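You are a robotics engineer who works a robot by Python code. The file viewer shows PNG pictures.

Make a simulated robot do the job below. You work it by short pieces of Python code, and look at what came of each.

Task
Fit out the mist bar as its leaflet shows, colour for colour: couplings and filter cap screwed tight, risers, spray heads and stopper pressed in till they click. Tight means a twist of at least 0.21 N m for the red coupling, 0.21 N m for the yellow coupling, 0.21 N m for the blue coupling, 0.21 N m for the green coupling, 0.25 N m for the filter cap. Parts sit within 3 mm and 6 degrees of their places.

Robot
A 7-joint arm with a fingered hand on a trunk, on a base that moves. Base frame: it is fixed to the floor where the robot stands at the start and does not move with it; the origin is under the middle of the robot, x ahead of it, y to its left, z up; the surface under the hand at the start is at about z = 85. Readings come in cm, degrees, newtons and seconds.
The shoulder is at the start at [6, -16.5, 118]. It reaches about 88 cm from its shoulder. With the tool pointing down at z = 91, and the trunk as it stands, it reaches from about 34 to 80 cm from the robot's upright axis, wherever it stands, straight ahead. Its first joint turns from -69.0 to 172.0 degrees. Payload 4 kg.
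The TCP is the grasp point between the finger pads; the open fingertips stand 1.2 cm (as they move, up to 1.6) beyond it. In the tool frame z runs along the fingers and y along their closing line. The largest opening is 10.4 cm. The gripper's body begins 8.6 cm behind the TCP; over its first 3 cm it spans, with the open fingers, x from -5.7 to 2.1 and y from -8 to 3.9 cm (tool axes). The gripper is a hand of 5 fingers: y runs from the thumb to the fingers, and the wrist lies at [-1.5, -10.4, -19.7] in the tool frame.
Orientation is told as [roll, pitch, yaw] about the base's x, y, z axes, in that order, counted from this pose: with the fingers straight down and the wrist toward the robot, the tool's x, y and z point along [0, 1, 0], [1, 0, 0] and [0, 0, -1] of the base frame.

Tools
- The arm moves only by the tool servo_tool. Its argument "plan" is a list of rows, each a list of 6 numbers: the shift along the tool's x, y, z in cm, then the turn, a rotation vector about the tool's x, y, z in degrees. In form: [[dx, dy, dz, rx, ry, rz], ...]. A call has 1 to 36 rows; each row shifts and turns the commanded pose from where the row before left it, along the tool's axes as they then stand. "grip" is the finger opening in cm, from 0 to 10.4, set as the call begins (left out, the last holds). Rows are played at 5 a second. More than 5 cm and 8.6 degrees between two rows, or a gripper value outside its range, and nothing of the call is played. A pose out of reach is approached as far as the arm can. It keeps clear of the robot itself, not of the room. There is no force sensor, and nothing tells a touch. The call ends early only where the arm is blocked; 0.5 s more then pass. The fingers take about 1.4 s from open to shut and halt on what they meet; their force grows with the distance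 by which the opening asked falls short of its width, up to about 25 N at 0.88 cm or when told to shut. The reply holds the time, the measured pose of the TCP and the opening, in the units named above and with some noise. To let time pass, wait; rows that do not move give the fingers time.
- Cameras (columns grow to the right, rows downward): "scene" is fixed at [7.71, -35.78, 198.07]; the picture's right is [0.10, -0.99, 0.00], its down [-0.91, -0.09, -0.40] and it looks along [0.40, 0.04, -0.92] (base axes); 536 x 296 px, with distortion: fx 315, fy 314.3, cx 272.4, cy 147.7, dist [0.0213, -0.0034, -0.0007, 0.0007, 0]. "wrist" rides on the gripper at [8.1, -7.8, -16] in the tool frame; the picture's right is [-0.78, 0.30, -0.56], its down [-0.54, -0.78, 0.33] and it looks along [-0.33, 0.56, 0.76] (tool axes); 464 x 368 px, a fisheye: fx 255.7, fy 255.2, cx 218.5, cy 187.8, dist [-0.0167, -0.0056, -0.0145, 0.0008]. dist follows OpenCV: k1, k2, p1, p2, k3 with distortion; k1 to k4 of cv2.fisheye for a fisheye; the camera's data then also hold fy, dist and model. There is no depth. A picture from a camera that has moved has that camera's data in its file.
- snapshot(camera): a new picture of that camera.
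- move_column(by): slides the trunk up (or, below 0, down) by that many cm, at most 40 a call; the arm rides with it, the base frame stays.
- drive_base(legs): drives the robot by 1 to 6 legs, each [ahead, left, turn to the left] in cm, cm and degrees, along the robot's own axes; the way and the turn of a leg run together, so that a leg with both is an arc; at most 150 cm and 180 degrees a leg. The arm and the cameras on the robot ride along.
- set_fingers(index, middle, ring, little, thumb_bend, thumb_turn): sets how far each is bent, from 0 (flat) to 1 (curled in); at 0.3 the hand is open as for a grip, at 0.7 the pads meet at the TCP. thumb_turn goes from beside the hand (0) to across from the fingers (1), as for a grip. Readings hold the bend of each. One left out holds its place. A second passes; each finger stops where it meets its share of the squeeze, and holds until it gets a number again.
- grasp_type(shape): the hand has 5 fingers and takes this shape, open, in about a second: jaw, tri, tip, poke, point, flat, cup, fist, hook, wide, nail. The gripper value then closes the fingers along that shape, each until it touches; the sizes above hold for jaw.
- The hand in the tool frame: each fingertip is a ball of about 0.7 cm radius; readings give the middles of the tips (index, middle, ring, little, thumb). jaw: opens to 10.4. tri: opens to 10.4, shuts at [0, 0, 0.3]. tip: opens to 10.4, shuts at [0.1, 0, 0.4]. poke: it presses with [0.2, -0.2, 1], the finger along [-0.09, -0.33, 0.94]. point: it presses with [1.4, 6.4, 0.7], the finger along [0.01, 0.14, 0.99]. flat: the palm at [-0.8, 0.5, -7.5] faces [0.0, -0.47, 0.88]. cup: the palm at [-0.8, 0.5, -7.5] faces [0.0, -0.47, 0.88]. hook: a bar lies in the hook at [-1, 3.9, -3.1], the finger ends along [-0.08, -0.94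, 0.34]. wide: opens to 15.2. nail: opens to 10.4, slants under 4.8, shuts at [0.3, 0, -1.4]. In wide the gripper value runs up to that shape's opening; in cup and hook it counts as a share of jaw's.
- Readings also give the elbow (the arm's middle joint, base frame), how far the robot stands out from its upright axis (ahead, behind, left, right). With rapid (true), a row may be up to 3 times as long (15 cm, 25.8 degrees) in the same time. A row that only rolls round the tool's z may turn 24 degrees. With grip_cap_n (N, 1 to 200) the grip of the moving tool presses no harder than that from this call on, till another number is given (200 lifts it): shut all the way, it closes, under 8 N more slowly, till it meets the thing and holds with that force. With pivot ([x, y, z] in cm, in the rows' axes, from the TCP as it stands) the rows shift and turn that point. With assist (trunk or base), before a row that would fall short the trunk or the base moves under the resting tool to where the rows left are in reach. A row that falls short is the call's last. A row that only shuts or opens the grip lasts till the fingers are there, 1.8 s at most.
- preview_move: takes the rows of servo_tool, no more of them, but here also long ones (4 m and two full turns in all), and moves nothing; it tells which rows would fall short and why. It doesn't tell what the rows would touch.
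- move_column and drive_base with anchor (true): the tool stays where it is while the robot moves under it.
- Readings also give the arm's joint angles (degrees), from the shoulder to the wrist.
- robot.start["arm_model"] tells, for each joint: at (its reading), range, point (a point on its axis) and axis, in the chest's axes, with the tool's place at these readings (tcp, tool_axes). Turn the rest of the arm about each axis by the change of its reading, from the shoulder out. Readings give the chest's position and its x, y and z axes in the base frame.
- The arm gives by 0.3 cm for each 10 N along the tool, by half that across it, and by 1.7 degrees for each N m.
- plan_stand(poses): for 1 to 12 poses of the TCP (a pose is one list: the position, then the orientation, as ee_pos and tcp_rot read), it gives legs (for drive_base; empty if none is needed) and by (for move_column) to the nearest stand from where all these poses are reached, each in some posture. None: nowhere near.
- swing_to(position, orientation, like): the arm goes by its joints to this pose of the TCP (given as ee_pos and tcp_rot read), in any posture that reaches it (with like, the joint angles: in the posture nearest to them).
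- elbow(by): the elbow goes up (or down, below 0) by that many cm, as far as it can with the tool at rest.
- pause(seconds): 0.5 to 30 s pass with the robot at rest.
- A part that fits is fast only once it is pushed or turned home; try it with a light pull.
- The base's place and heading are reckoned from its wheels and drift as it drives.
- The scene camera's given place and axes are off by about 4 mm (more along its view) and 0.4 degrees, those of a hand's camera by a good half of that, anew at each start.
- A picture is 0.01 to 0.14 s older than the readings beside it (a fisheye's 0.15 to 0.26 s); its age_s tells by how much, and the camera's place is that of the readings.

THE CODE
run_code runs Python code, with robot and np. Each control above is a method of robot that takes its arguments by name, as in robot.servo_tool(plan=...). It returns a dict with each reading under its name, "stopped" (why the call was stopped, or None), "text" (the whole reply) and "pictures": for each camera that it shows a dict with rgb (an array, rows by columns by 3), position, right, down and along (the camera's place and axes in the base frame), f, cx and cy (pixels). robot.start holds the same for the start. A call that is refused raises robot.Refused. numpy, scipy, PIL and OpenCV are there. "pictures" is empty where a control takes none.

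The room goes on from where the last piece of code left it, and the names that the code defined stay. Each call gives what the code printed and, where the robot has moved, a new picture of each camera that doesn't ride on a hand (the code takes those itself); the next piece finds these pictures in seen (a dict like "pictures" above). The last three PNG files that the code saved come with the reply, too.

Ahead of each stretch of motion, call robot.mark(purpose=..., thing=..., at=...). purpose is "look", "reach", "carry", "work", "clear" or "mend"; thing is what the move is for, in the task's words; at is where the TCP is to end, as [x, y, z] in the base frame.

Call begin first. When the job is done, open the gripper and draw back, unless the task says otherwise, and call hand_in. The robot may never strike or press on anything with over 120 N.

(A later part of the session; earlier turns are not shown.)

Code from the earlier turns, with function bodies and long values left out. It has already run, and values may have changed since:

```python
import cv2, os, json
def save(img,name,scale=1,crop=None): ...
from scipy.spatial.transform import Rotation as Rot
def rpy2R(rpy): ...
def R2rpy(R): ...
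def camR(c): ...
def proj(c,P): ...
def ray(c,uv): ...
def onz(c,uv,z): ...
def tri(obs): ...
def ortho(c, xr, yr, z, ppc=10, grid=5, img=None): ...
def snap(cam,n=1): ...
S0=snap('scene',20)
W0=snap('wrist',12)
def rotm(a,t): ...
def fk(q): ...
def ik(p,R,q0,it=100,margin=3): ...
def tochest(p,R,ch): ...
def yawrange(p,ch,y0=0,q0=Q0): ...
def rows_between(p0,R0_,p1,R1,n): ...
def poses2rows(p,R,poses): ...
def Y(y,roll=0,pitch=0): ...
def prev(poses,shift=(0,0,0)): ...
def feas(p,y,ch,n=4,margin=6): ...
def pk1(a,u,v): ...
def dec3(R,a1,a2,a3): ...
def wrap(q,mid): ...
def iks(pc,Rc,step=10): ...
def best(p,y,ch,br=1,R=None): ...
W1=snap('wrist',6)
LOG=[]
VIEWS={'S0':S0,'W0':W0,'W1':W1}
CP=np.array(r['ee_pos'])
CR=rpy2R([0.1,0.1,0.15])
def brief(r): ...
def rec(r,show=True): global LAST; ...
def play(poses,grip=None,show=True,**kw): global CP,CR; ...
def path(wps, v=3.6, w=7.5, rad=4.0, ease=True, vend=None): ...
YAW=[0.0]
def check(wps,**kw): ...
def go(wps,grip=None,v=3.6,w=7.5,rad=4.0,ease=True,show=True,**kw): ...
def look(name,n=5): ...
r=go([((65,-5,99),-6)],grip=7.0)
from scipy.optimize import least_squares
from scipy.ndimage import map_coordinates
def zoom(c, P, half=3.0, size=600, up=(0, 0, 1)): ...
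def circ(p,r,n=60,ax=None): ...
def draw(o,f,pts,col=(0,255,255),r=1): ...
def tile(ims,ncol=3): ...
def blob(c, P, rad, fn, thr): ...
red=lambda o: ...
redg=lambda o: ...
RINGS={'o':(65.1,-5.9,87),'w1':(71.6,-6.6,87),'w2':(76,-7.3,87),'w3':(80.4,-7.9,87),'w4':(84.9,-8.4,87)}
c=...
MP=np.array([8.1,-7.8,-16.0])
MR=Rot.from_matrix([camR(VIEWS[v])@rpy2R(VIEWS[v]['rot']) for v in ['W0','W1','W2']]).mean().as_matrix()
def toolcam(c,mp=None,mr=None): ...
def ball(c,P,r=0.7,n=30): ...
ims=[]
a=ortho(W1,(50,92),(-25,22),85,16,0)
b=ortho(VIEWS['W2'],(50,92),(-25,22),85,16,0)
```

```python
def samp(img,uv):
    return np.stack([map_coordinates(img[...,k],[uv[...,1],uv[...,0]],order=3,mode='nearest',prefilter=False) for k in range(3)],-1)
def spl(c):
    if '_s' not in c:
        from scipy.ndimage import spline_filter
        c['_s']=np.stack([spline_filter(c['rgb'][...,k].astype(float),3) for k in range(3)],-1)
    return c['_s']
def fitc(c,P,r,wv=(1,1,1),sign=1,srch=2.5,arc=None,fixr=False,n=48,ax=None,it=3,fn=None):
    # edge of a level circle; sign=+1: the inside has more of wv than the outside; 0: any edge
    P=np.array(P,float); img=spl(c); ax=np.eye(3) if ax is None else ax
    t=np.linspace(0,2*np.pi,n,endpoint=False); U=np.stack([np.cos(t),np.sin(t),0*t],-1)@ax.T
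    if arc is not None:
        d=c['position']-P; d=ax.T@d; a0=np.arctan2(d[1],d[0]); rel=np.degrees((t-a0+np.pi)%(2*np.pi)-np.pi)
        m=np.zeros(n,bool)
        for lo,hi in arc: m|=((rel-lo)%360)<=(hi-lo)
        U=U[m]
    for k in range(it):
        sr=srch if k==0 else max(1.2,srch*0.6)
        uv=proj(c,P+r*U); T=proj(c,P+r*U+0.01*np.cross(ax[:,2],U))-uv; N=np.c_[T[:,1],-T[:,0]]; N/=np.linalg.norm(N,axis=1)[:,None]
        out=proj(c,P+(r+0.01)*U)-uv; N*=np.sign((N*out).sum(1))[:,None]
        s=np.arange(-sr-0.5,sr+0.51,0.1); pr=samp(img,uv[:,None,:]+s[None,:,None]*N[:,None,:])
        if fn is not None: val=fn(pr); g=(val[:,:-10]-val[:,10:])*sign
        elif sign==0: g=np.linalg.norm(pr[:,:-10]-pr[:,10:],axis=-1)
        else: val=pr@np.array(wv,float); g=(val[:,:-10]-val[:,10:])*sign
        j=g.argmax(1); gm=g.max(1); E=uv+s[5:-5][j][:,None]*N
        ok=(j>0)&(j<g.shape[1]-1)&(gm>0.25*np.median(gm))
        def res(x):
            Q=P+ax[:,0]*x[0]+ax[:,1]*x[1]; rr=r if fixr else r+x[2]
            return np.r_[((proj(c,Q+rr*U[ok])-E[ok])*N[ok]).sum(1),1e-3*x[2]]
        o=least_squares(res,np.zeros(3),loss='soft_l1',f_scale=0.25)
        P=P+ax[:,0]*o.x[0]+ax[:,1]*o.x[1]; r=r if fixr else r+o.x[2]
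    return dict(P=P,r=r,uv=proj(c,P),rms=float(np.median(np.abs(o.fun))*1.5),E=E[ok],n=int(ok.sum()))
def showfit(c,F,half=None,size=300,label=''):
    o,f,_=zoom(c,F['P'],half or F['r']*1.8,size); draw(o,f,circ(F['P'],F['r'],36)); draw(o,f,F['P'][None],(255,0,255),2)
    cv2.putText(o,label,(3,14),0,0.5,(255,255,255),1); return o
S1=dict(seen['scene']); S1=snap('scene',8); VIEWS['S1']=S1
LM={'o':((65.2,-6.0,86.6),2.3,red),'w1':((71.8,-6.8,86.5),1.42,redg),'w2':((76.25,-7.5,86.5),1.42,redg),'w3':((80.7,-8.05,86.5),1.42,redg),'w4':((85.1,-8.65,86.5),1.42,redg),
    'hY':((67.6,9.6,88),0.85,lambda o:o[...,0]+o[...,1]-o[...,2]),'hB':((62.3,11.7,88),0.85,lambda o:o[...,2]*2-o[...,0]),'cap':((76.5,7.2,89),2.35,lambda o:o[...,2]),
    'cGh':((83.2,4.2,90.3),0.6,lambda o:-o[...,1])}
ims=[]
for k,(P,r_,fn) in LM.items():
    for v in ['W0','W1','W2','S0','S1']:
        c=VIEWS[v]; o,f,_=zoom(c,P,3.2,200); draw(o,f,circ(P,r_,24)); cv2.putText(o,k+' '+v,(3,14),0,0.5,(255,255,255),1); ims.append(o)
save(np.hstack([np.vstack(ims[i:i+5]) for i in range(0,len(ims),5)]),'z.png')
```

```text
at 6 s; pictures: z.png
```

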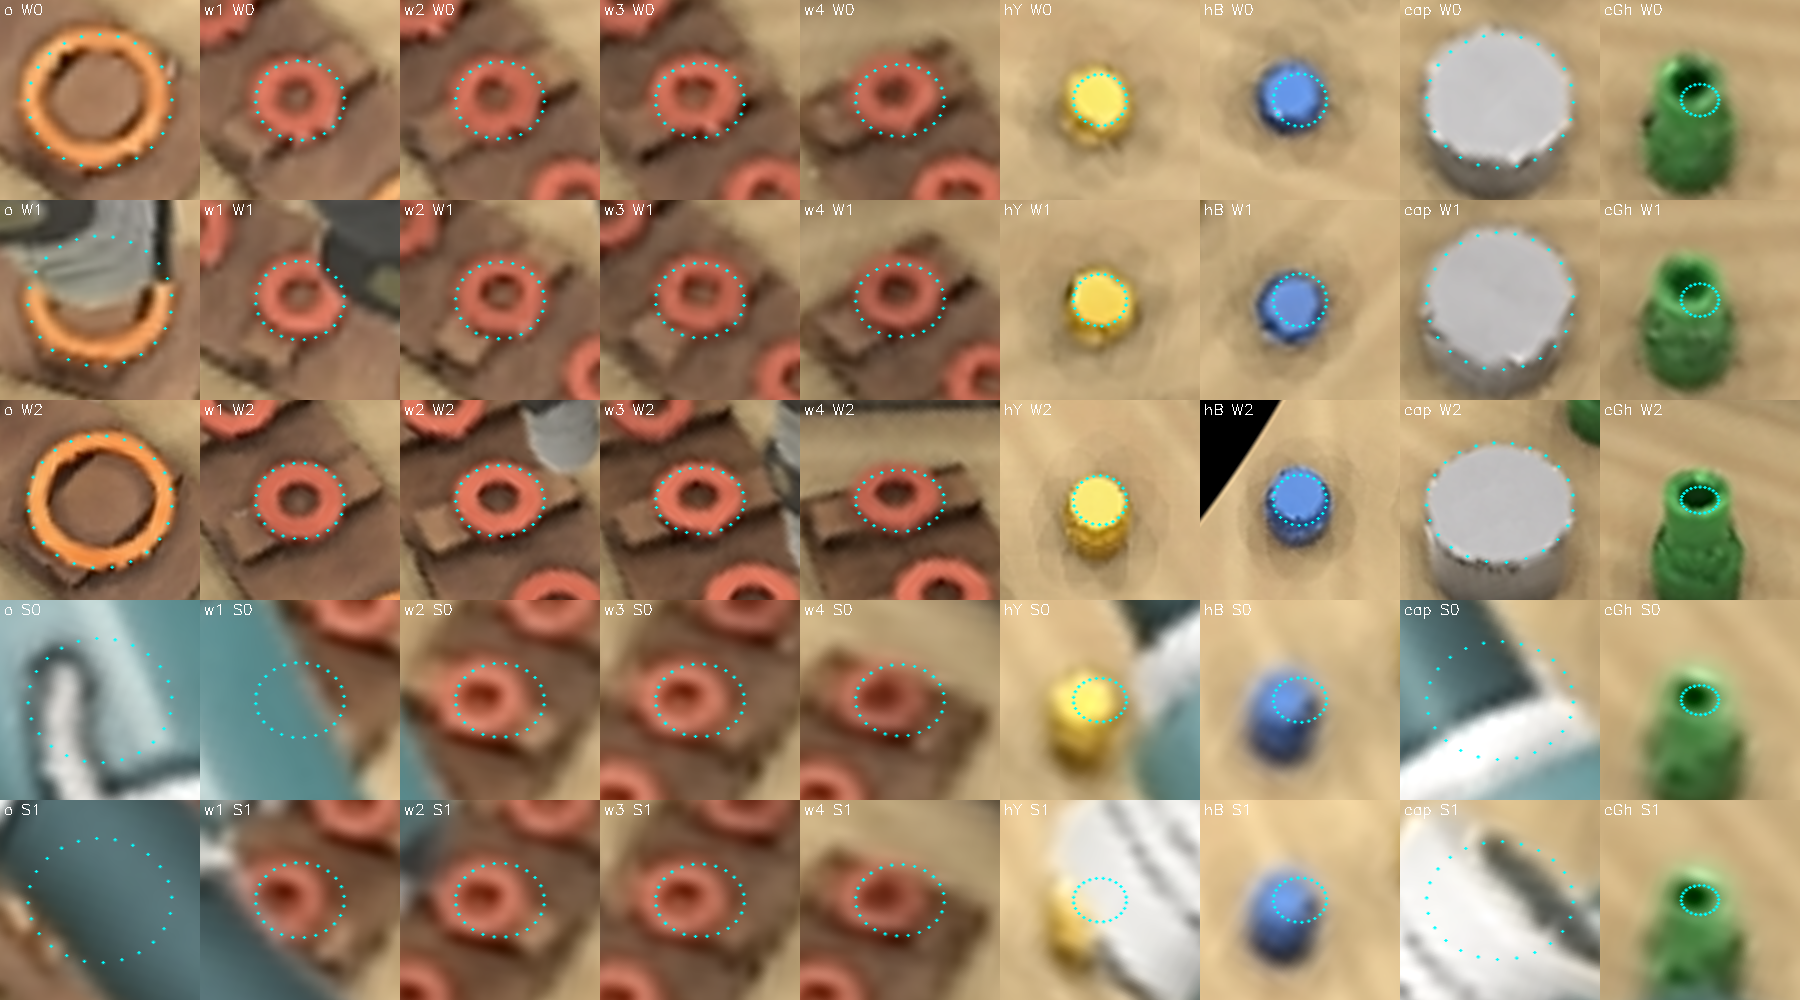

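```python
OBS={}  # (landmark, view) -> (uv, sigma)
LMP={}
def addfit(k,v,P,r_,sig=0.3,**kw):
    F=fitc(VIEWS[v],P,r_,**kw); OBS[(k,v)]=(F['uv'],sig); LMP.setdefault(k,np.array(P,float)); return F
skip={('o','W1'),('o','S0'),('o','S1'),('w1','W1'),('w1','S0'),('w1','S1'),('hY','S1'),('cap','S0'),('cap','S1')}
ims=[]
for k,(P,r_,fn) in LM.items():
    for v in ['W0','W1','W2','S0']:
        if (k,v) in skip: ims.append(np.zeros((200,200,3),np.uint8)); continue
        F=addfit(k,v,P,r_,sig=0.3 if k[0] in 'ow' or k=='cap' else 0.45,fn=fn,srch=2.5 if k!='cGh' else 2.8)
        ims.append(showfit(VIEWS[v],F,3.2,200,'%s %.2f %.2f'%(k,F['r'],F['rms'])))
save(np.hstack([np.vstack(ims[i:i+4]) for i in range(0,len(ims),4)]),'z.png')
TIPOBS=[]
tc=toolcam(VIEWS['W2']); o,f,inv=zoom(tc,tc['tips'][:2].mean(0)+[0,0,-0.5],2.6,600,up=(0,0,-1))
TIPOBS+=[(tc['tips'][0],inv(np.array([240,375.]))),(tc['tips'][1],inv(np.array([402,290.])))]
CAL=dict(m=np.zeros(6),s=np.zeros(6),v={})
def fixcam(c,m=None,dv=None,s=None):
    d={k:c[k] for k in c if k!='_s'}
    if '_s' in c: d['_s']=c['_s']
    Rc=camR(c); p=np.array(c['position'],float)
    x=(CAL['m'] if m is None else m) if c['model']=='fisheye' else (CAL['s'] if s is None else s)
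    p=p+Rc.T@x[:3]; Rc=Rot.from_rotvec(np.radians(x[3:])).as_matrix()@Rc
    if dv is not None:
        Q=Rot.from_rotvec(np.radians(dv[3:])).as_matrix(); p=p+dv[:3]; Rc=Rc@Q.T
    d['position']=p; d['right'],d['down'],d['along']=Rc; return d
def C(v): 
    spl(VIEWS[v]); return fixcam(VIEWS[v],dv=CAL['v'].get(v))
PRI=[]  # extra residual functions of the landmark dict
def BA(sp=0.04,sa=0.05,verbose=True):
    ks=sorted({k for k,v in OBS}); vs=sorted({v for k,v in OBS if v[0]!='S'})
    byv={}
    for (k,v),(uv,sg) in OBS.items(): byv.setdefault(v,[]).append((ks.index(k),uv,sg))
    byv={v:(np.array([a[0] for a in l]),np.array([a[1] for a in l]),np.array([a[2] for a in l])) for v,l in byv.items()}
    x0=np.r_[CAL['m'],CAL['s'],np.concatenate([CAL['v'].get(v,np.zeros(6)) for v in vs]),np.concatenate([LMP[k] for k in ks])]
    P0=np.array([LMP[k] for k in ks]); sv=np.array([[sp]*3+[sa]*3 if v!='W0' else [0.3,0.3,sp,sa,sa,0.3] for v in vs])
    tc=toolcam(VIEWS['W2']); nv=len(vs)
    def res(x):
        m=x[:6]; s=x[6:12]; dv=x[12:12+6*nv].reshape(-1,6); P=x[12+6*nv:].reshape(-1,3); out=[]
        for v,(ii,uv,sg) in byv.items():
            c=fixcam(VIEWS[v],m,dv[vs.index(v)] if v in vs else None,s); out.append(((proj(c,P[ii])-uv)/sg[:,None]).ravel())
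        t=fixcam(tc,m); out.append(((proj(t,np.array([a for a,b in TIPOBS]))-np.array([b for a,b in TIPOBS]))/0.8).ravel())
        out+=[m/np.r_[[0.2]*3,[0.25]*3],s/np.r_[0.5,0.5,0.8,[0.45]*3],(dv/sv).ravel(),((P-P0)/3).ravel()]
        D=dict(zip(ks,P))
        for fn in PRI: out.append(np.atleast_1d(fn(D)))
        return np.concatenate(out)
    o=least_squares(res,x0,loss='soft_l1',f_scale=2,max_nfev=15); x=o.x
    sd=np.sqrt(np.diag(np.linalg.inv(o.jac.T@o.jac)))
    CAL['m']=x[:6]; CAL['s']=x[6:12]
    for i,v in enumerate(vs): CAL['v'][v]=x[12+6*i:18+6*i]
    for i,k in enumerate(ks): LMP[k]=x[12+6*nv+3*i:15+6*nv+3*i]
    if verbose:
        print('mount',np.round(x[:6],3),'sd',np.round(sd[:6],3)); print('scene',np.round(x[6:12],2)); print('chi',np.sqrt(np.mean(o.fun**2)))
        for i,k in enumerate(ks): print('%6s'%k,np.round(LMP[k],2),'sd',np.round(sd[12+6*nv+3*i:15+6*nv+3*i],2),'n',sum(1 for a,b in OBS if a==k))
        bad=[(k,v,np.round(proj(C(v),LMP[k])-uv,1)) for (k,v),(uv,sg) in OBS.items() if np.linalg.norm(proj(C(v),LMP[k])-uv)>2.7*sg]
        print('bad',bad)
PRI.append(lambda D:np.array([D[k][2]-D['w2'][2] for k in('w1','w3','w4')])/0.02)
PRI.append(lambda D:(D['o'][2]-D['w2'][2])/0.3)
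PRI.append(lambda D:(D['hY'][2]-D['hB'][2])/0.03)
BA(); print(CAL['v'])
```

```text
mount [-0.092 -0.13  -0.005 -0.036  0.093 -0.21 ] sd [0.085 0.074 0.192 0.158 0.189 0.22 ]
scene [-0.05 -0.21  0.86 -0.31 -0.04  0.52]
chi 0.7884079217507534
   cGh [84.13  4.44 89.81] sd [0.23 0.14 0.29] n 4
   cap [76.85  7.4  88.62] sd [0.18 0.12 0.25] n 3
    hB [62.54 12.18 87.8 ] sd [0.15 0.13 0.26] n 4
    hY [67.7   9.86 87.8 ] sd [0.16 0.12 0.26] n 4
     o [65.28 -5.81 86.63] sd [0.15 0.18 0.39] n 2
    w1 [71.83 -6.55 86.61] sd [0.16 0.14 0.25] n 2
    w2 [76.26 -7.26 86.61] sd [0.17 0.15 0.25] n 4
    w3 [80.84 -7.87 86.61] sd [0.19 0.15 0.25] n 4
    w4 [85.21 -8.43 86.6 ] sd [0.21 0.16 0.25] n 4
bad [('w2', 'W1', array([ 1.7, -1. ]))]
{'W0': array([-0.12116471, -0.12032148,  0.00478679, -0.00685285,  0.00281749,
        0.04656641]), 'W1': array([ 0.00194234,  0.00710399,  0.00037783,  0.00240626, -0.00163474,
        0.03526899]), 'W2': array([-0.00209866, -0.00594145, -0.00380699,  0.00815427, -0.00227153,
       -0.04545947])}
at 6 s; pictures: z.png
```

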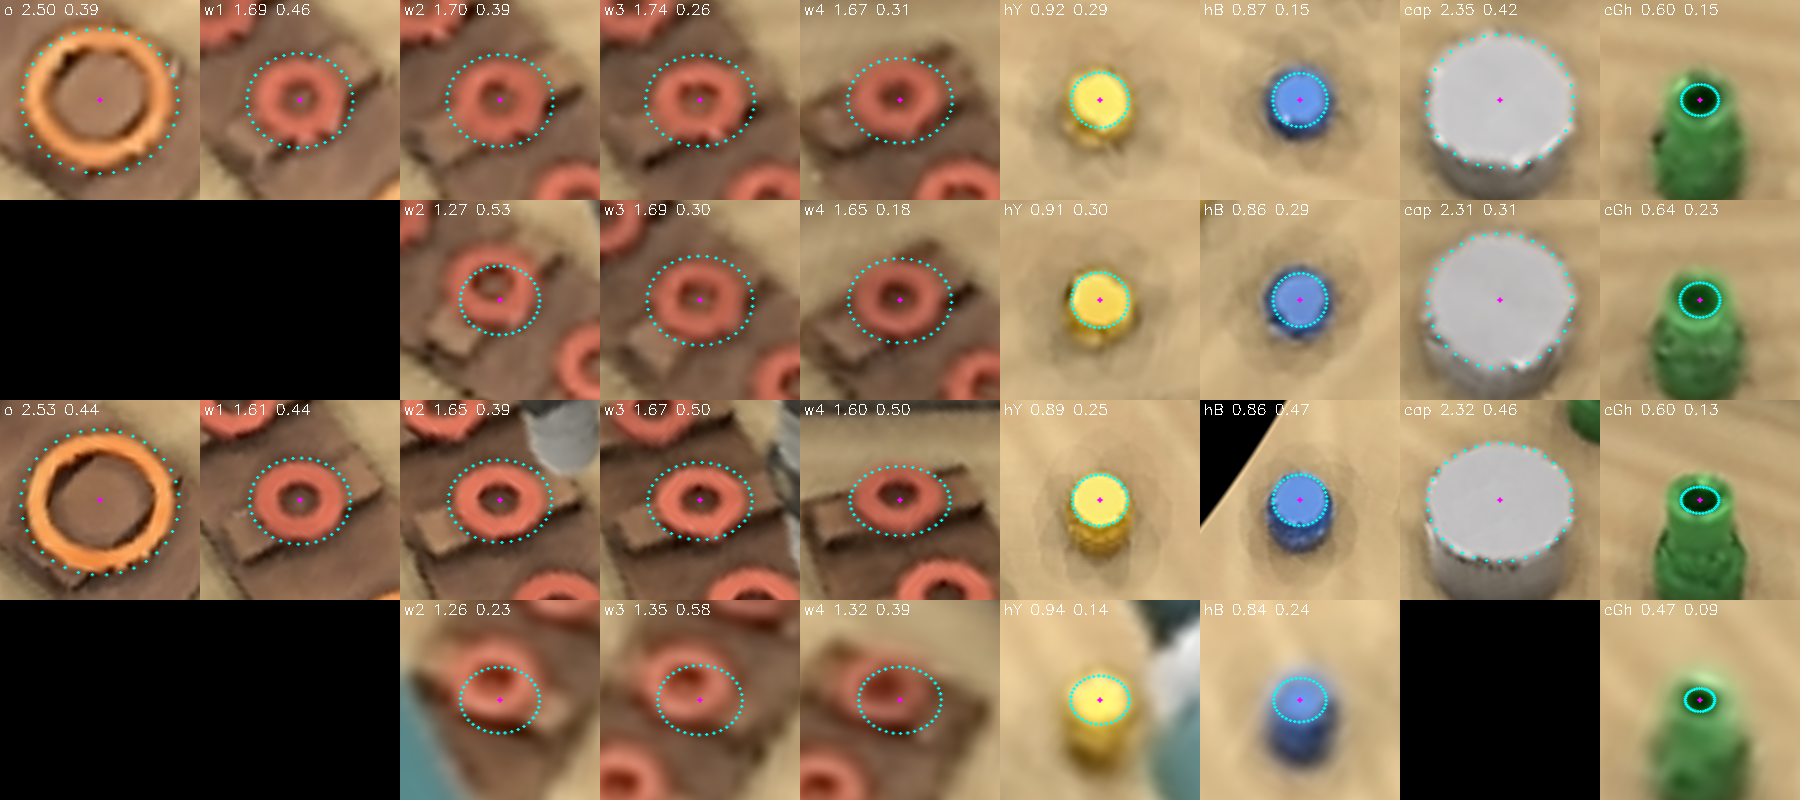

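```python
fR=lambda o:o[...,0]*1.0-0.3*o[...,1]
ims=[]
for k in ['o','w1','w2','w3','w4']:
    P,r_,_=LM[k]
    for v in ['W0','W1','W2','S0']:
        if (k,v) in skip: ims.append(np.zeros((300,300,3),np.uint8)); continue
        if v=='S0': F=addfit(k,v,np.array(P)+[0,0.5,0],1.4,sig=0.3,fn=fR,srch=1.3)
        else: F=addfit(k,v,P,r_,sig=0.25,fn=fR,srch=1.6)
        ims.append(showfit(VIEWS[v],F,3.0,300,'%s %.2f %.2f'%(k,F['r'],F['rms'])))
save(np.hstack([np.vstack(ims[i:i+4]) for i in range(0,len(ims),4)]),'z.png')
BA()
```

```text
mount [-0.058 -0.141  0.026 -0.011  0.198 -0.146] sd [0.086 0.072 0.192 0.152 0.193 0.208]
scene [ 0.05 -0.06  0.09 -0.07 -0.06 -0.14]
chi 0.2686683794000931
   cGh [84.13  4.44 89.73] sd [0.22 0.14 0.27] n 4
   cap [76.78  7.42 88.67] sd [0.17 0.12 0.24] n 3
    hB [62.52 12.2  87.72] sd [0.15 0.12 0.25] n 4
    hY [67.7   9.87 87.72] sd [0.16 0.12 0.25] n 4
     o [65.29 -5.79 86.76] sd [0.15 0.17 0.38] n 2
    w1 [71.76 -6.47 86.79] sd [0.15 0.14 0.24] n 2
    w2 [76.22 -7.17 86.79] sd [0.16 0.14 0.24] n 4
    w3 [80.69 -7.75 86.79] sd [0.18 0.15 0.24] n 4
    w4 [85.15 -8.33 86.79] sd [0.2  0.16 0.24] n 4
bad []
at 6 s; pictures: z.png
```

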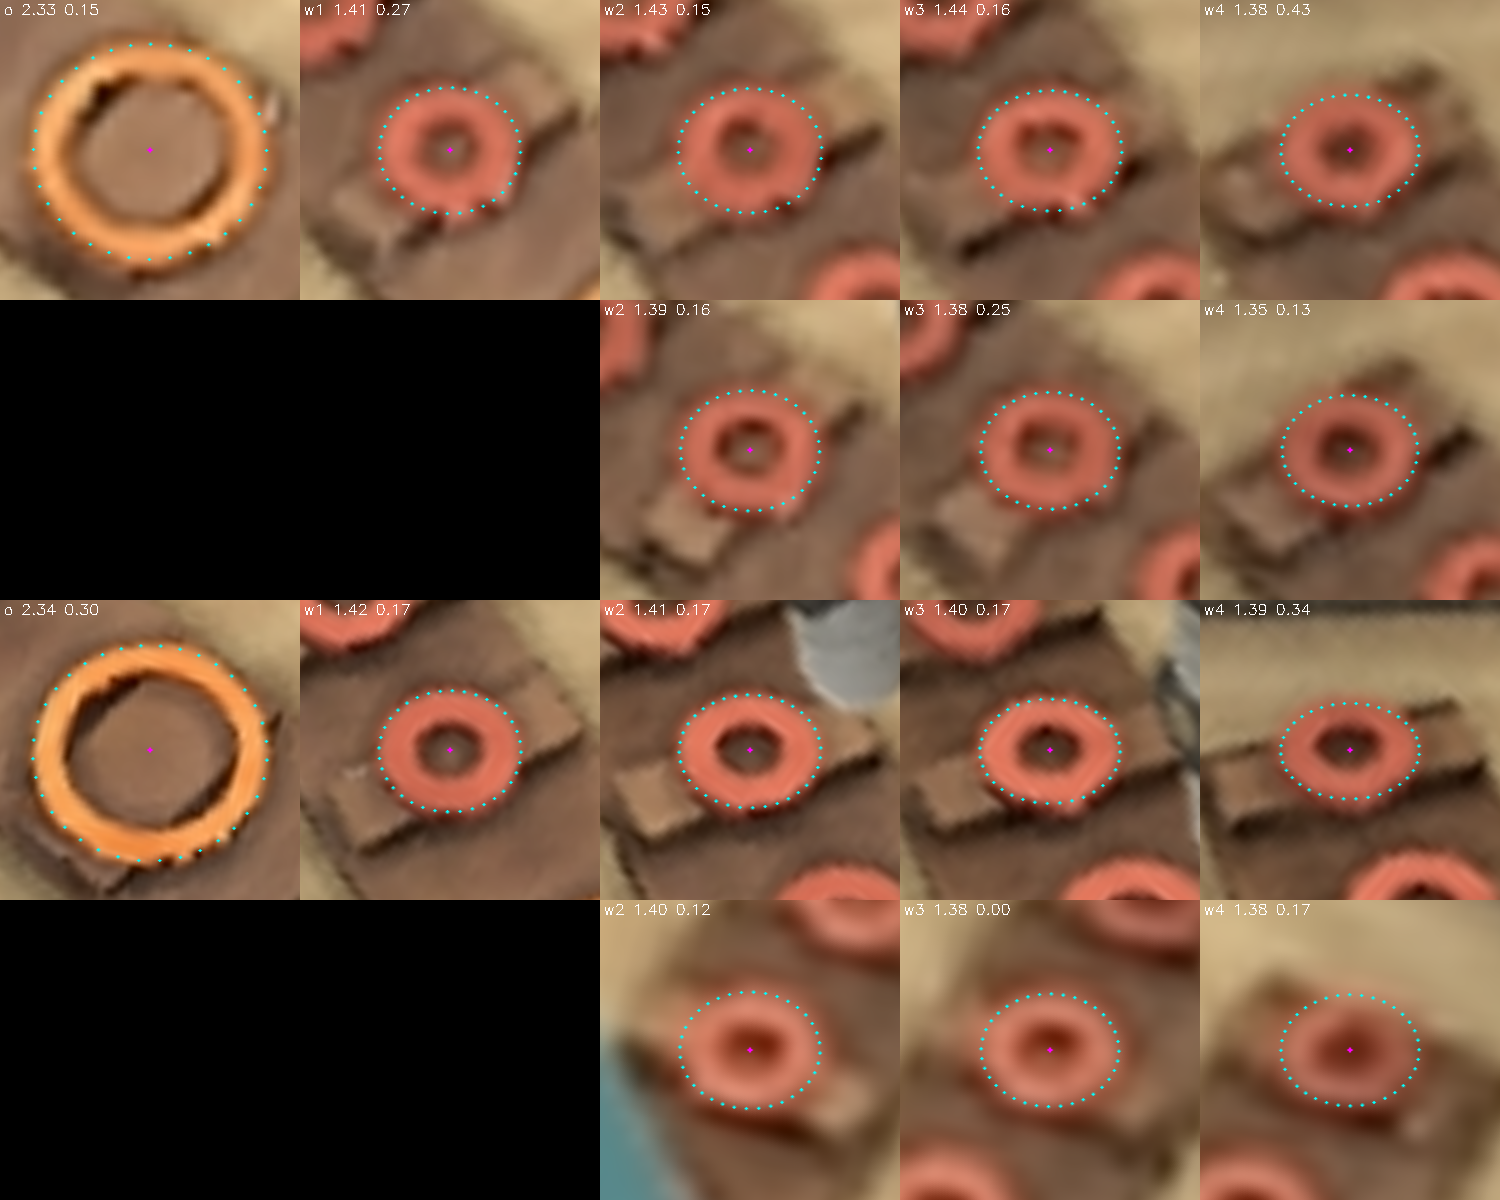

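```python
def toolpose(c):
    Rc=camR(c); R=Rc.T@MR; return c['position']-R@MP,R
def tp(c):
    p,R=toolpose(c); return 'tool by camera %s %s | minus cmd %s %s'%(np.round(p,2),np.round(R2rpy(R),2),np.round(p-c['CP'],2),np.round(np.degrees(Rot.from_matrix(R@c['CR'].T).as_rotvec()),2))
print(tp(VIEWS['W2']))
r=go([((65.25,-6.05,90.8),-7.5)],grip=6.0); print(r['fingertips'])
c=look('W3'); print(tp(c)); save(c['rgb'],'w.png',2.5)
ims=[]
def refit(k,v,r_,sig=0.25,**kw):
    c=C(v); F=fitc(c,LMP[k],r_,**kw); OBS[(k,v)]=(F['uv'],sig)
    return showfit(c,F,max(r_*1.5,1.6),300,'%s %s r%.2f e%.2f d%.2f'%(k,v,F['r'],F['rms'],np.linalg.norm(F['P']-LMP[k])))
for k in ['o','w1','w2','w3','w4','hY','hB','cap','cGh']:
    o,f,_=zoom(C('W3'),LMP[k],3.5,400); draw(o,f,circ(LMP[k],LM[k][1],30)); ims.append(o)
save(tile(ims,5),'z.png')
```

```text
tool by camera [65.08 -4.88 99.01] [ 0.19  0.02 -5.81] | minus cmd [0.08 0.12 0.01] [ 0.19 -0.    0.19]
t 6.7 pos [65.26, -5.94, 90.94] rot [0.0, -0.2, -7.5] w 5.95 stopped None | meas-cmd [0.01 0.11 0.14] [-0.03 -0.2  -0.  ]
[[0.89, 3.75, 0.44], [-0.78, 3.7, 0.39], [-2.46, -0.71, -5.53], [-3.76, -0.83, -6.2], [-0.09, -3.76, 0.28]]
tool by camera [65.34 -5.88 90.93] [ 0.11 -0.12 -7.44] | minus cmd [0.09 0.17 0.13] [ 0.09 -0.13  0.06]
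at 7 s; pictures: scene, w.png, z.png
```

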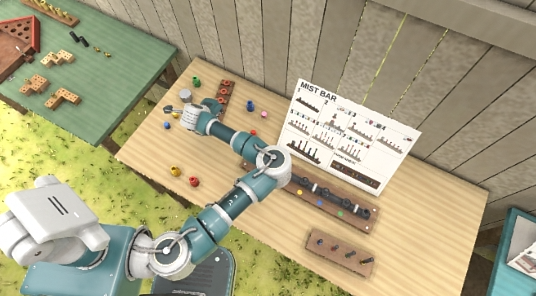

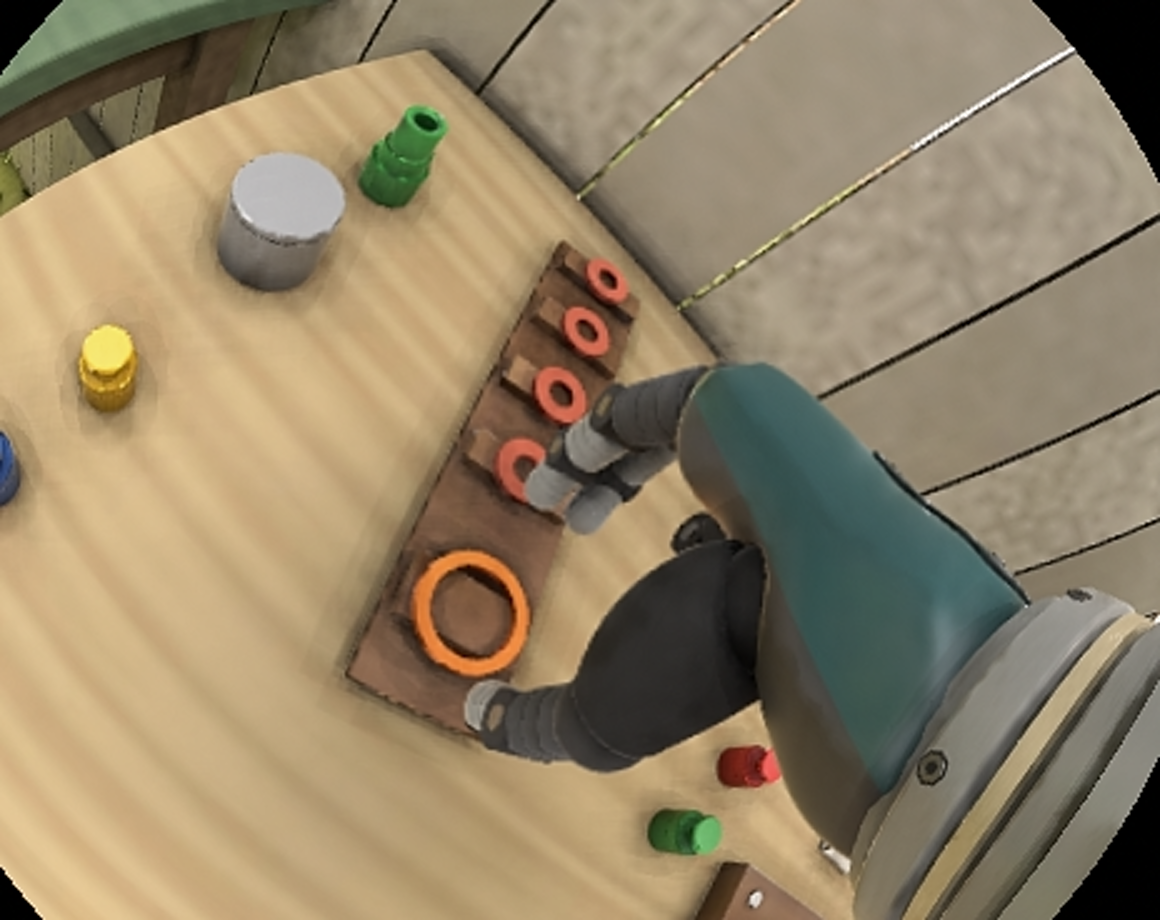

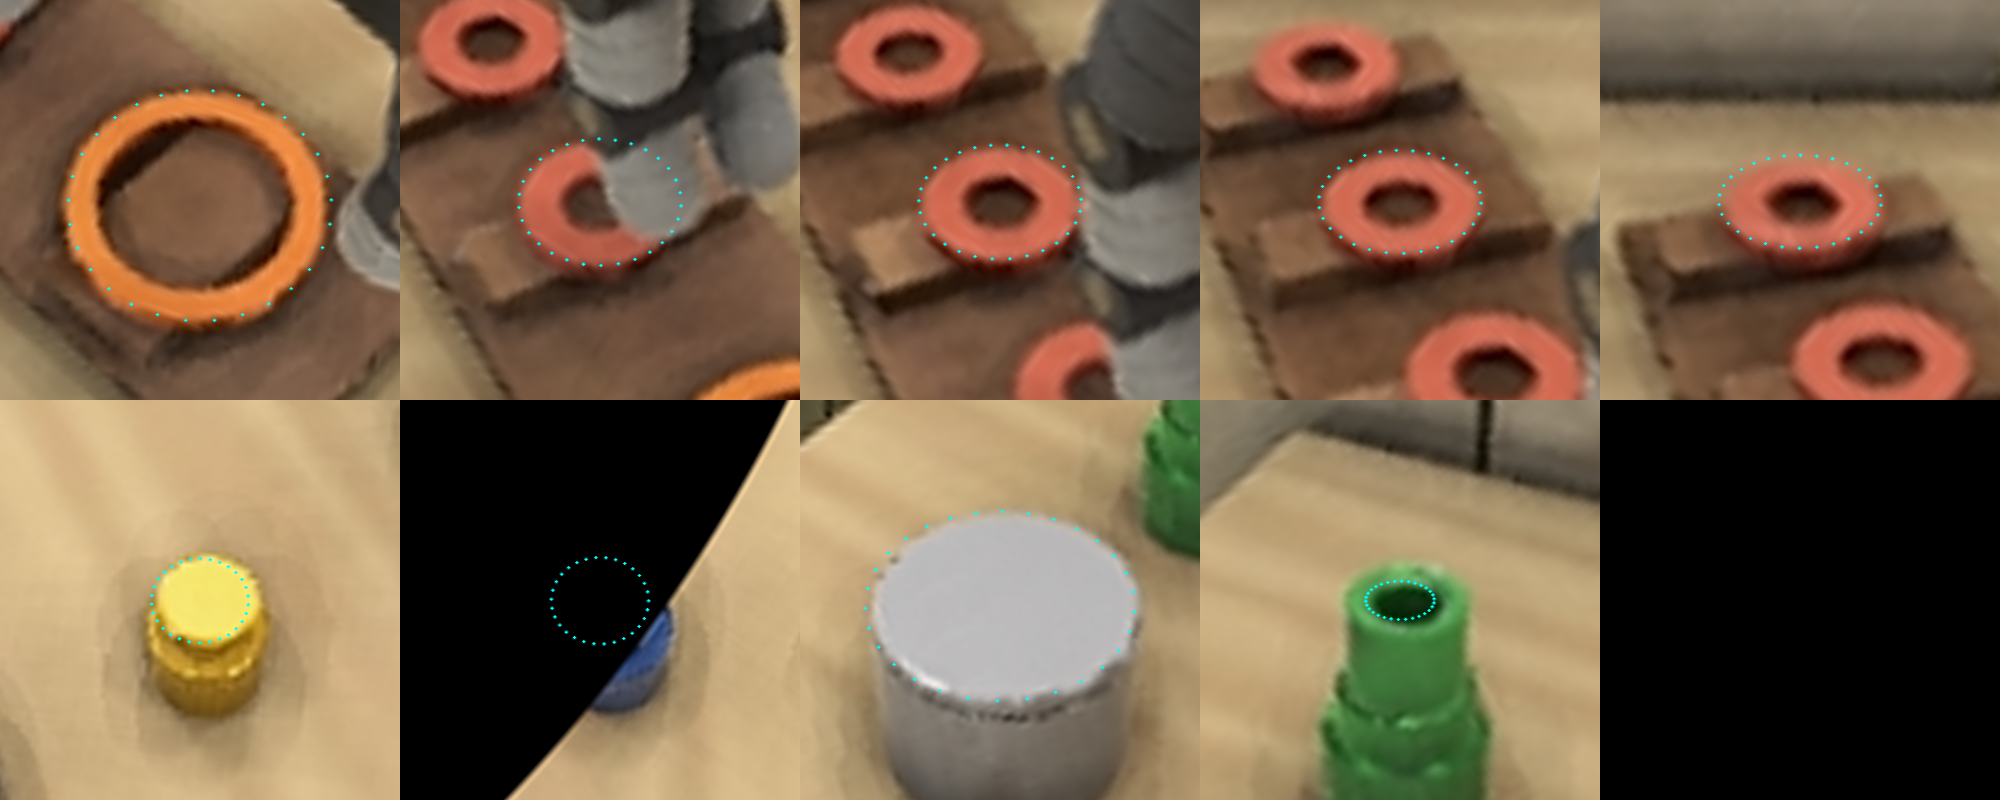

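```python
ims=[refit('o','W3',2.33,fn=fR,srch=1.8),refit('w2','W3',1.4,fn=fR,srch=1.5,arc=[(130,380)]),refit('w3','W3',1.4,fn=fR,srch=1.5),refit('w4','W3',1.4,fn=fR,srch=1.5,sig=0.4),
 refit('hY','W3',0.9,fn=LM['hY'][2],sig=0.35),refit('cap','W3',2.32,fn=LM['cap'][2]),refit('cGh','W3',0.6,fn=LM['cGh'][2],sig=0.45)]
BA()
def prof(c,P,pr,half=3.5,size=600,zc=None,n=40):
    P=np.array(P,float); zc=np.mean([z for z,_ in pr]) if zc is None else zc
    o,f,_=zoom(c,[P[0],P[1],zc],half,size)
    cols=[(0,255,255),(255,0,255),(255,255,255),(255,255,0),(0,255,0),(255,128,0)]
    for i,(z,r_) in enumerate(pr): draw(o,f,circ([P[0],P[1],z],r_,n),cols[i%6])
    return o
c=C('W3'); z=LMP['o'][2]
big=[prof(c,LMP['o'],[(z,2.33),(z-0.4,2.33),(z,1.75)]),prof(c,LMP['w3'],[(z,1.4),(z-0.4,1.4),(z,0.7)],2.5),prof(c,LMP['cap'],[(LMP['cap'][2],2.32),(85,2.32)]),
 prof(c,LMP['hY'],[(LMP['hY'][2],0.9),(85,1.05),(86.8,1.05)],2.5),prof(c,LMP['cGh'],[(LMP['cGh'][2]+0.2,1.07),(85,1.5),(87,1.5),(88,1.3)])]
o,f,_=zoom(c,(62.5,-4,86),4,600); big.append(o)
save(tile(big,3),'z.png'); save(tile(ims,4),'z2.png')
```

```text
mount [-0.078 -0.089  0.037 -0.152  0.138 -0.151] sd [0.08  0.067 0.192 0.133 0.17  0.201]
scene [ 0.1  -0.03 -0.24 -0.07 -0.14 -0.17]
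chi 0.3716578355298346
   cGh [84.38  4.38 89.51] sd [0.19 0.13 0.21] n 5
   cap [76.96  7.39 88.46] sd [0.15 0.11 0.19] n 4
    hB [62.61 12.19 87.54] sd [0.14 0.12 0.21] n 4
    hY [67.83  9.84 87.54] sd [0.15 0.11 0.21] n 5
     o [65.46 -5.91 86.37] sd [0.14 0.15 0.31] n 3
    w1 [71.94 -6.58 86.53] sd [0.13 0.12 0.2 ] n 2
    w2 [76.42 -7.3  86.52] sd [0.14 0.12 0.2 ] n 5
    w3 [80.93 -7.88 86.53] sd [0.15 0.13 0.2 ] n 5
    w4 [85.44 -8.46 86.52] sd [0.17 0.14 0.2 ] n 5
bad []
at 7 s; pictures: z.png, z2.png
```

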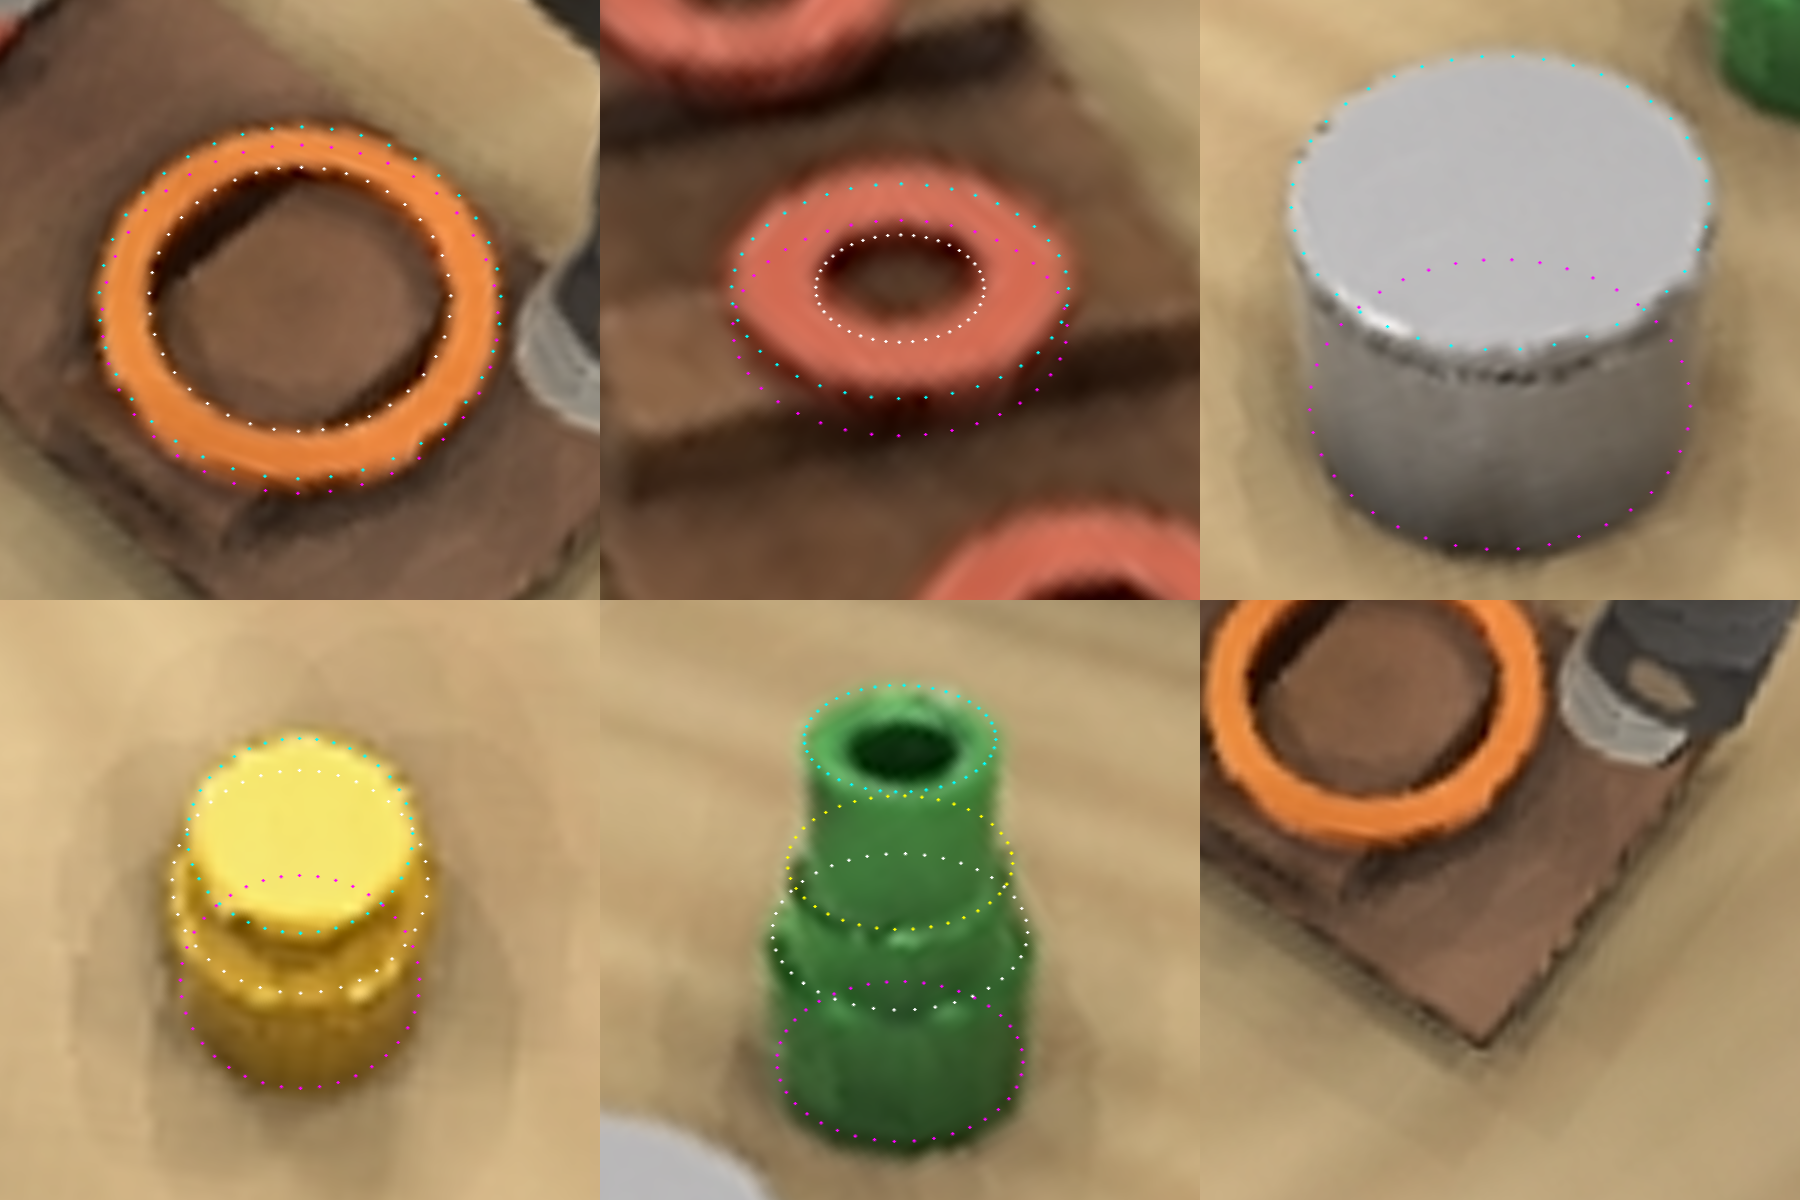

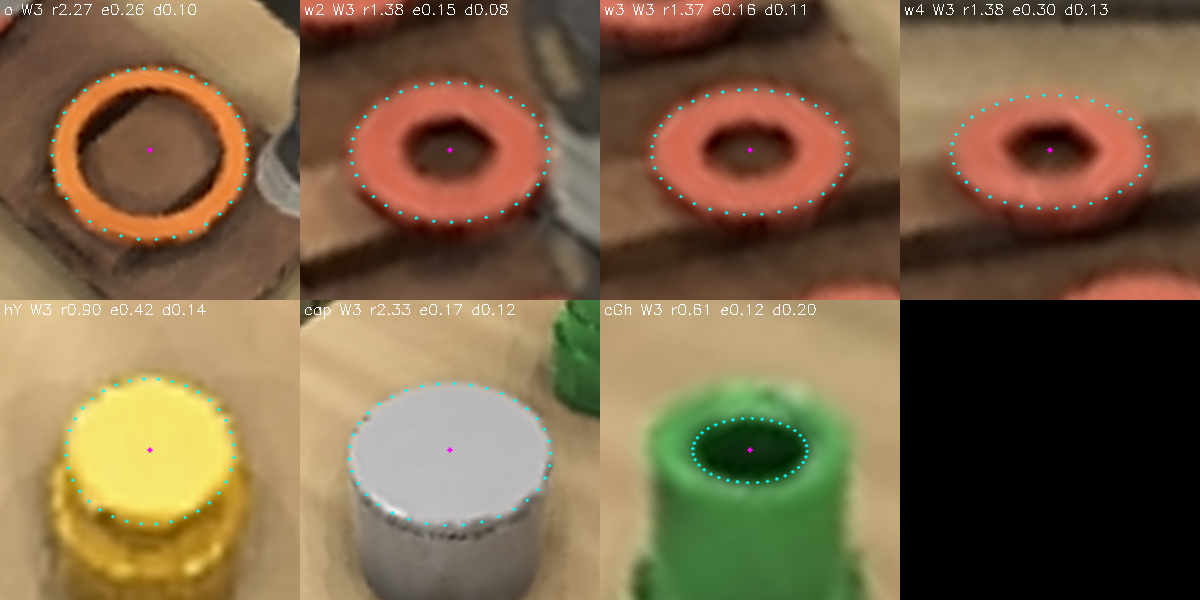

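```python
OFF=np.zeros(3)
def upd(c):
    global OFF
    OFF=toolpose(c)[0]-c['CP']; return OFF
upd(VIEWS['W3'])
def T(p): return np.array(p,float)-OFF
def tipsw(c):
    p,R=toolpose(c); return p+c['tips']@R.T
def handview(v,circles=(),half=5.0,size=900,ctr=None):
    c=C(v); p,R=toolpose(VIEWS[v]); o,f,_=zoom(c,p+R@[0,0,0.5] if ctr is None else ctr,half,size)
    for t in tipsw(VIEWS[v])[[0,1,4]]: draw(o,f,ball(c,t),(255,255,0))
    cols=[(0,255,255),(255,0,255),(255,255,255),(0,255,0),(255,128,0)]
    for i,(P,r_) in enumerate(circles): draw(o,f,circ(P,r_,40),cols[i%5])
    return o
r=go([(T((65.45,-5.96,86.72)),-7.5)],v=1.6); 
c=look('W4'); print(tp(c)); print(np.round(tipsw(c),2))
save(handview('W4',[(LMP['o'],2.3)]),'z.png')
```

```text
t 7.8 pos [65.31, -5.95, 86.72] rot [0.0, -0.3, -7.6] w 5.93 stopped None | meas-cmd [-0.05  0.18  0.13] [-0.04 -0.3  -0.1 ]
tool by camera [65.39 -5.94 86.71] [ 0.03 -0.32 -7.59] | minus cmd [0.03 0.19 0.12] [-0.01 -0.33 -0.09]
[[69.23 -5.56 86.29]
 [69.03 -7.31 86.3 ]
 [64.33 -8.29 92.23]
 [64.04 -9.56 92.9 ]
 [61.6  -5.43 86.32]]
at 8 s; pictures: scene, z.png
```

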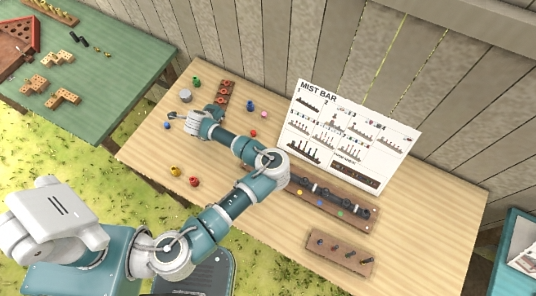

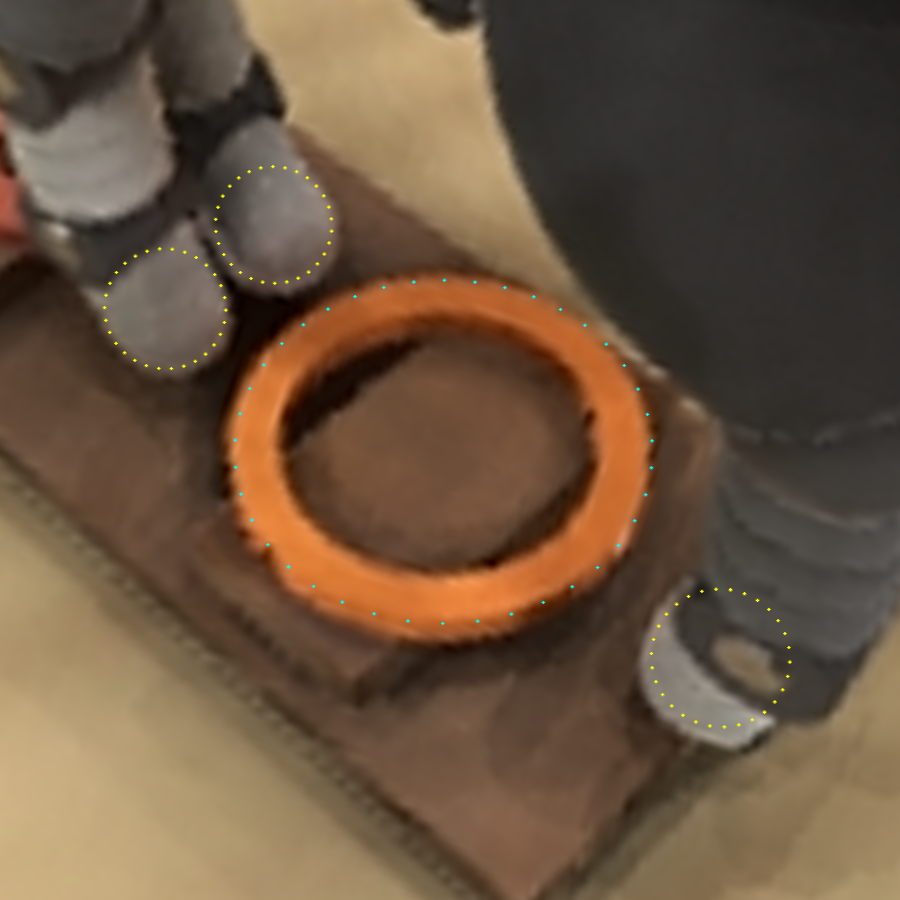

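```python
r=play([(CP,CR)],grip=0,grip_cap_n=8); print(r['fingertips'],r['bend'])
c=look('W5'); print(tp(c)); print(np.round(tipsw(c),2))
save(handview('W5',[(LMP['o'],2.3)]),'z.png')
```

```text
t 8.7 pos [65.09, -5.94, 86.83] rot [0.1, 0.1, -7.4] w 4.25 stopped None | meas-cmd [-0.27  0.19  0.24] [0.11 0.09 0.1 ]
[[1.0, 2.55, 0.37], [-0.92, 2.67, 0.46], [-2.46, -0.71, -5.53], [-3.76, -0.83, -6.2], [-0.01, -3.27, 0.31]] [0.55, 0.55, 0.95, 0.96, 0.53, 1.0]
tool by camera [65.12 -5.95 86.74] [ 0.03  0.12 -7.49] | minus cmd [-0.24  0.18  0.15] [0.04 0.11 0.01]
[[67.78 -5.3  86.37]
 [67.64 -7.21 86.27]
 [64.1  -8.31 92.27]
 [63.82 -9.58 92.94]
 [61.87 -5.54 86.44]]
at 9 s; pictures: scene, z.png
```

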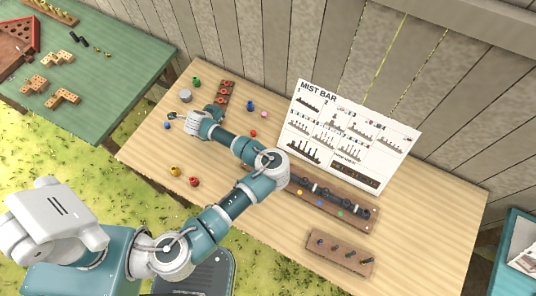

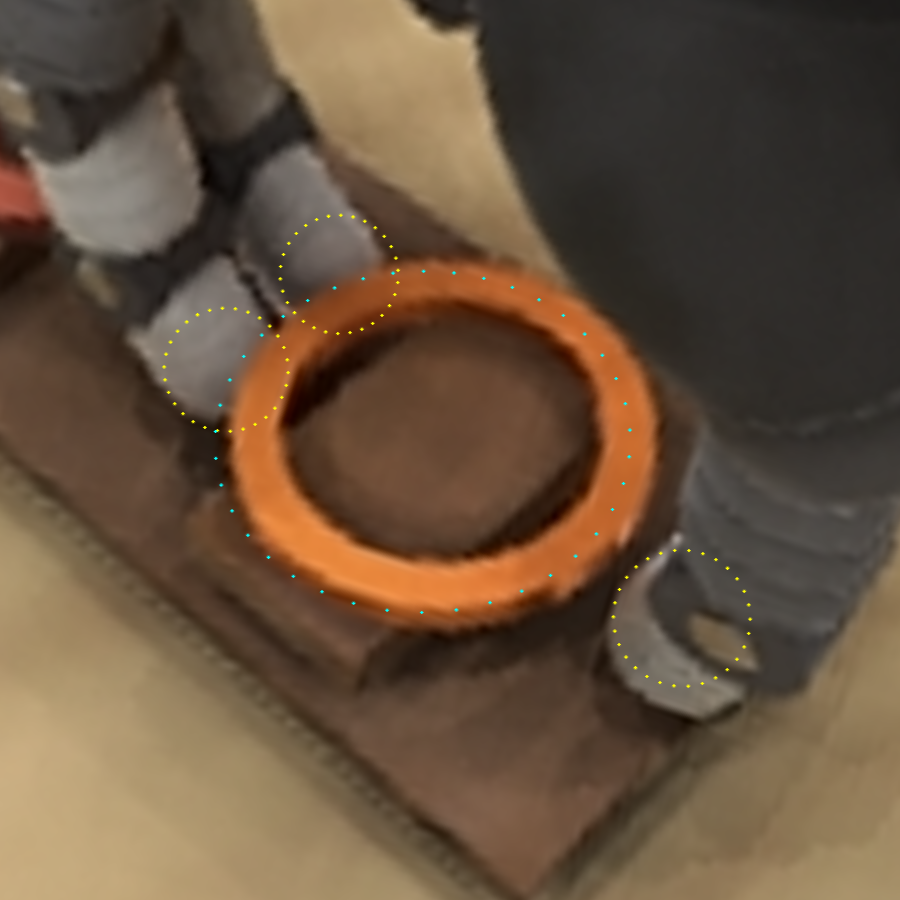

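```python
def axm(a,b): return Rot.from_rotvec([np.radians(a),np.radians(b),0]).as_matrix()
def ringpts(c,P,R_,tilt=(0,0),tube=0.28,n=72,arc=None,fn=fR):
    # centre line of a torus in the picture: middle between its two edges
    img=spl(c); t=np.linspace(0,2*np.pi,n,endpoint=False); ax=axm(*tilt); U=np.stack([np.cos(t),np.sin(t),0*t],-1)@ax.T
    Q=np.array(P)+R_*U; uv=proj(c,Q); Tn=proj(c,Q+0.01*np.cross(ax[:,2],U))-uv; N=np.c_[Tn[:,1],-Tn[:,0]]; N/=np.linalg.norm(N,axis=1)[:,None]
    N*=np.sign((N*(proj(c,Q+0.01*U)-uv)).sum(1))[:,None]
    hw=tube*c['f']/np.linalg.norm(np.array(P)-c['position'])
    s=np.arange(-hw-3.5,hw+3.5,0.1); v=fn(samp(img,uv[:,None]+s[None,:,None]*N[:,None])); g=v[:,10:]-v[:,:-10]; sm=s[5:-5]
    gi=np.where(sm<0.0,g,-1e9); go_=np.where(sm>0.0,-g,-1e9); si=sm[gi.argmax(1)]; so=sm[go_.argmax(1)]
    w=so-si; ok=np.abs(w-np.median(w))<0.9
    return t[ok],(uv+((si+so)/2)[:,None]*N)[ok],N[ok],np.median(w)/2/hw*tube
def fitring(vs,P,R_,freeR=True,freet=False,tube=0.28):
    x=np.r_[P,R_,0,0]
    for it in range(3):
        D=[(C(v),)+ringpts(C(v),x[:3],x[3],x[4:],tube) for v in vs]
        def res(y):
            out=[]
            for c,t,E,N,_ in D:
                U=np.stack([np.cos(t),np.sin(t),0*t],-1)@axm(*y[4:]).T; out.append(((proj(c,y[:3]+y[3]*U)-E)*N).sum(1))
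            return np.r_[np.concatenate(out),(y[3]-R_)*(0.01 if freeR else 300),y[4:]*(0.01 if freet else 30)]
        o=least_squares(res,x,loss='soft_l1',f_scale=0.25); x=o.x
    return x,np.median(np.abs(o.fun)),[round(d[4],3) for d in D]
x,e,tb=fitring(['W2','W3','W4'],LMP['o'],2.03); print(np.round(x,3),e,tb); RO=x[3]
for v in ['W2','W3','W4']:
    y,e,tb=fitring([v],x[:3],RO,False,True); print(v,np.round(y,2),e,tb)
y,e,tb=fitring(['W5'],x[:3]+[-0.15,-0.2,0],RO,False,True); print('W5',np.round(y,2),e,tb)
a=zoom(C('W4'),(64.5,-6,86),5.5,900)[0]; b=zoom(C('W5'),(64.5,-6,86),5.5,900)[0]
save(np.hstack([a,b]),'z.png')
```

```text
[65.514 -5.963 86.228  2.055 -0.     0.   ] 0.2668814510869427 [np.float64(0.287), np.float64(0.266), np.float64(0.287)]
W2 [65.44 -5.97 86.31  2.06 -2.04  0.69] 0.143704870079705 [np.float64(0.287)]
W3 [ 6.552e+01 -5.970e+00  8.621e+01  2.060e+00  3.000e-02 -3.200e-01] 0.08404988864049823 [np.float64(0.266)]
W4 [65.53 -5.91 86.26  2.06  2.11  1.84] 0.1508720463842143 [np.float64(0.29)]
W5 [65.21 -5.96 86.59  2.06  1.9   2.58] 0.17110310291497854 [np.float64(0.273)]
at 9 s; pictures: z.png
```

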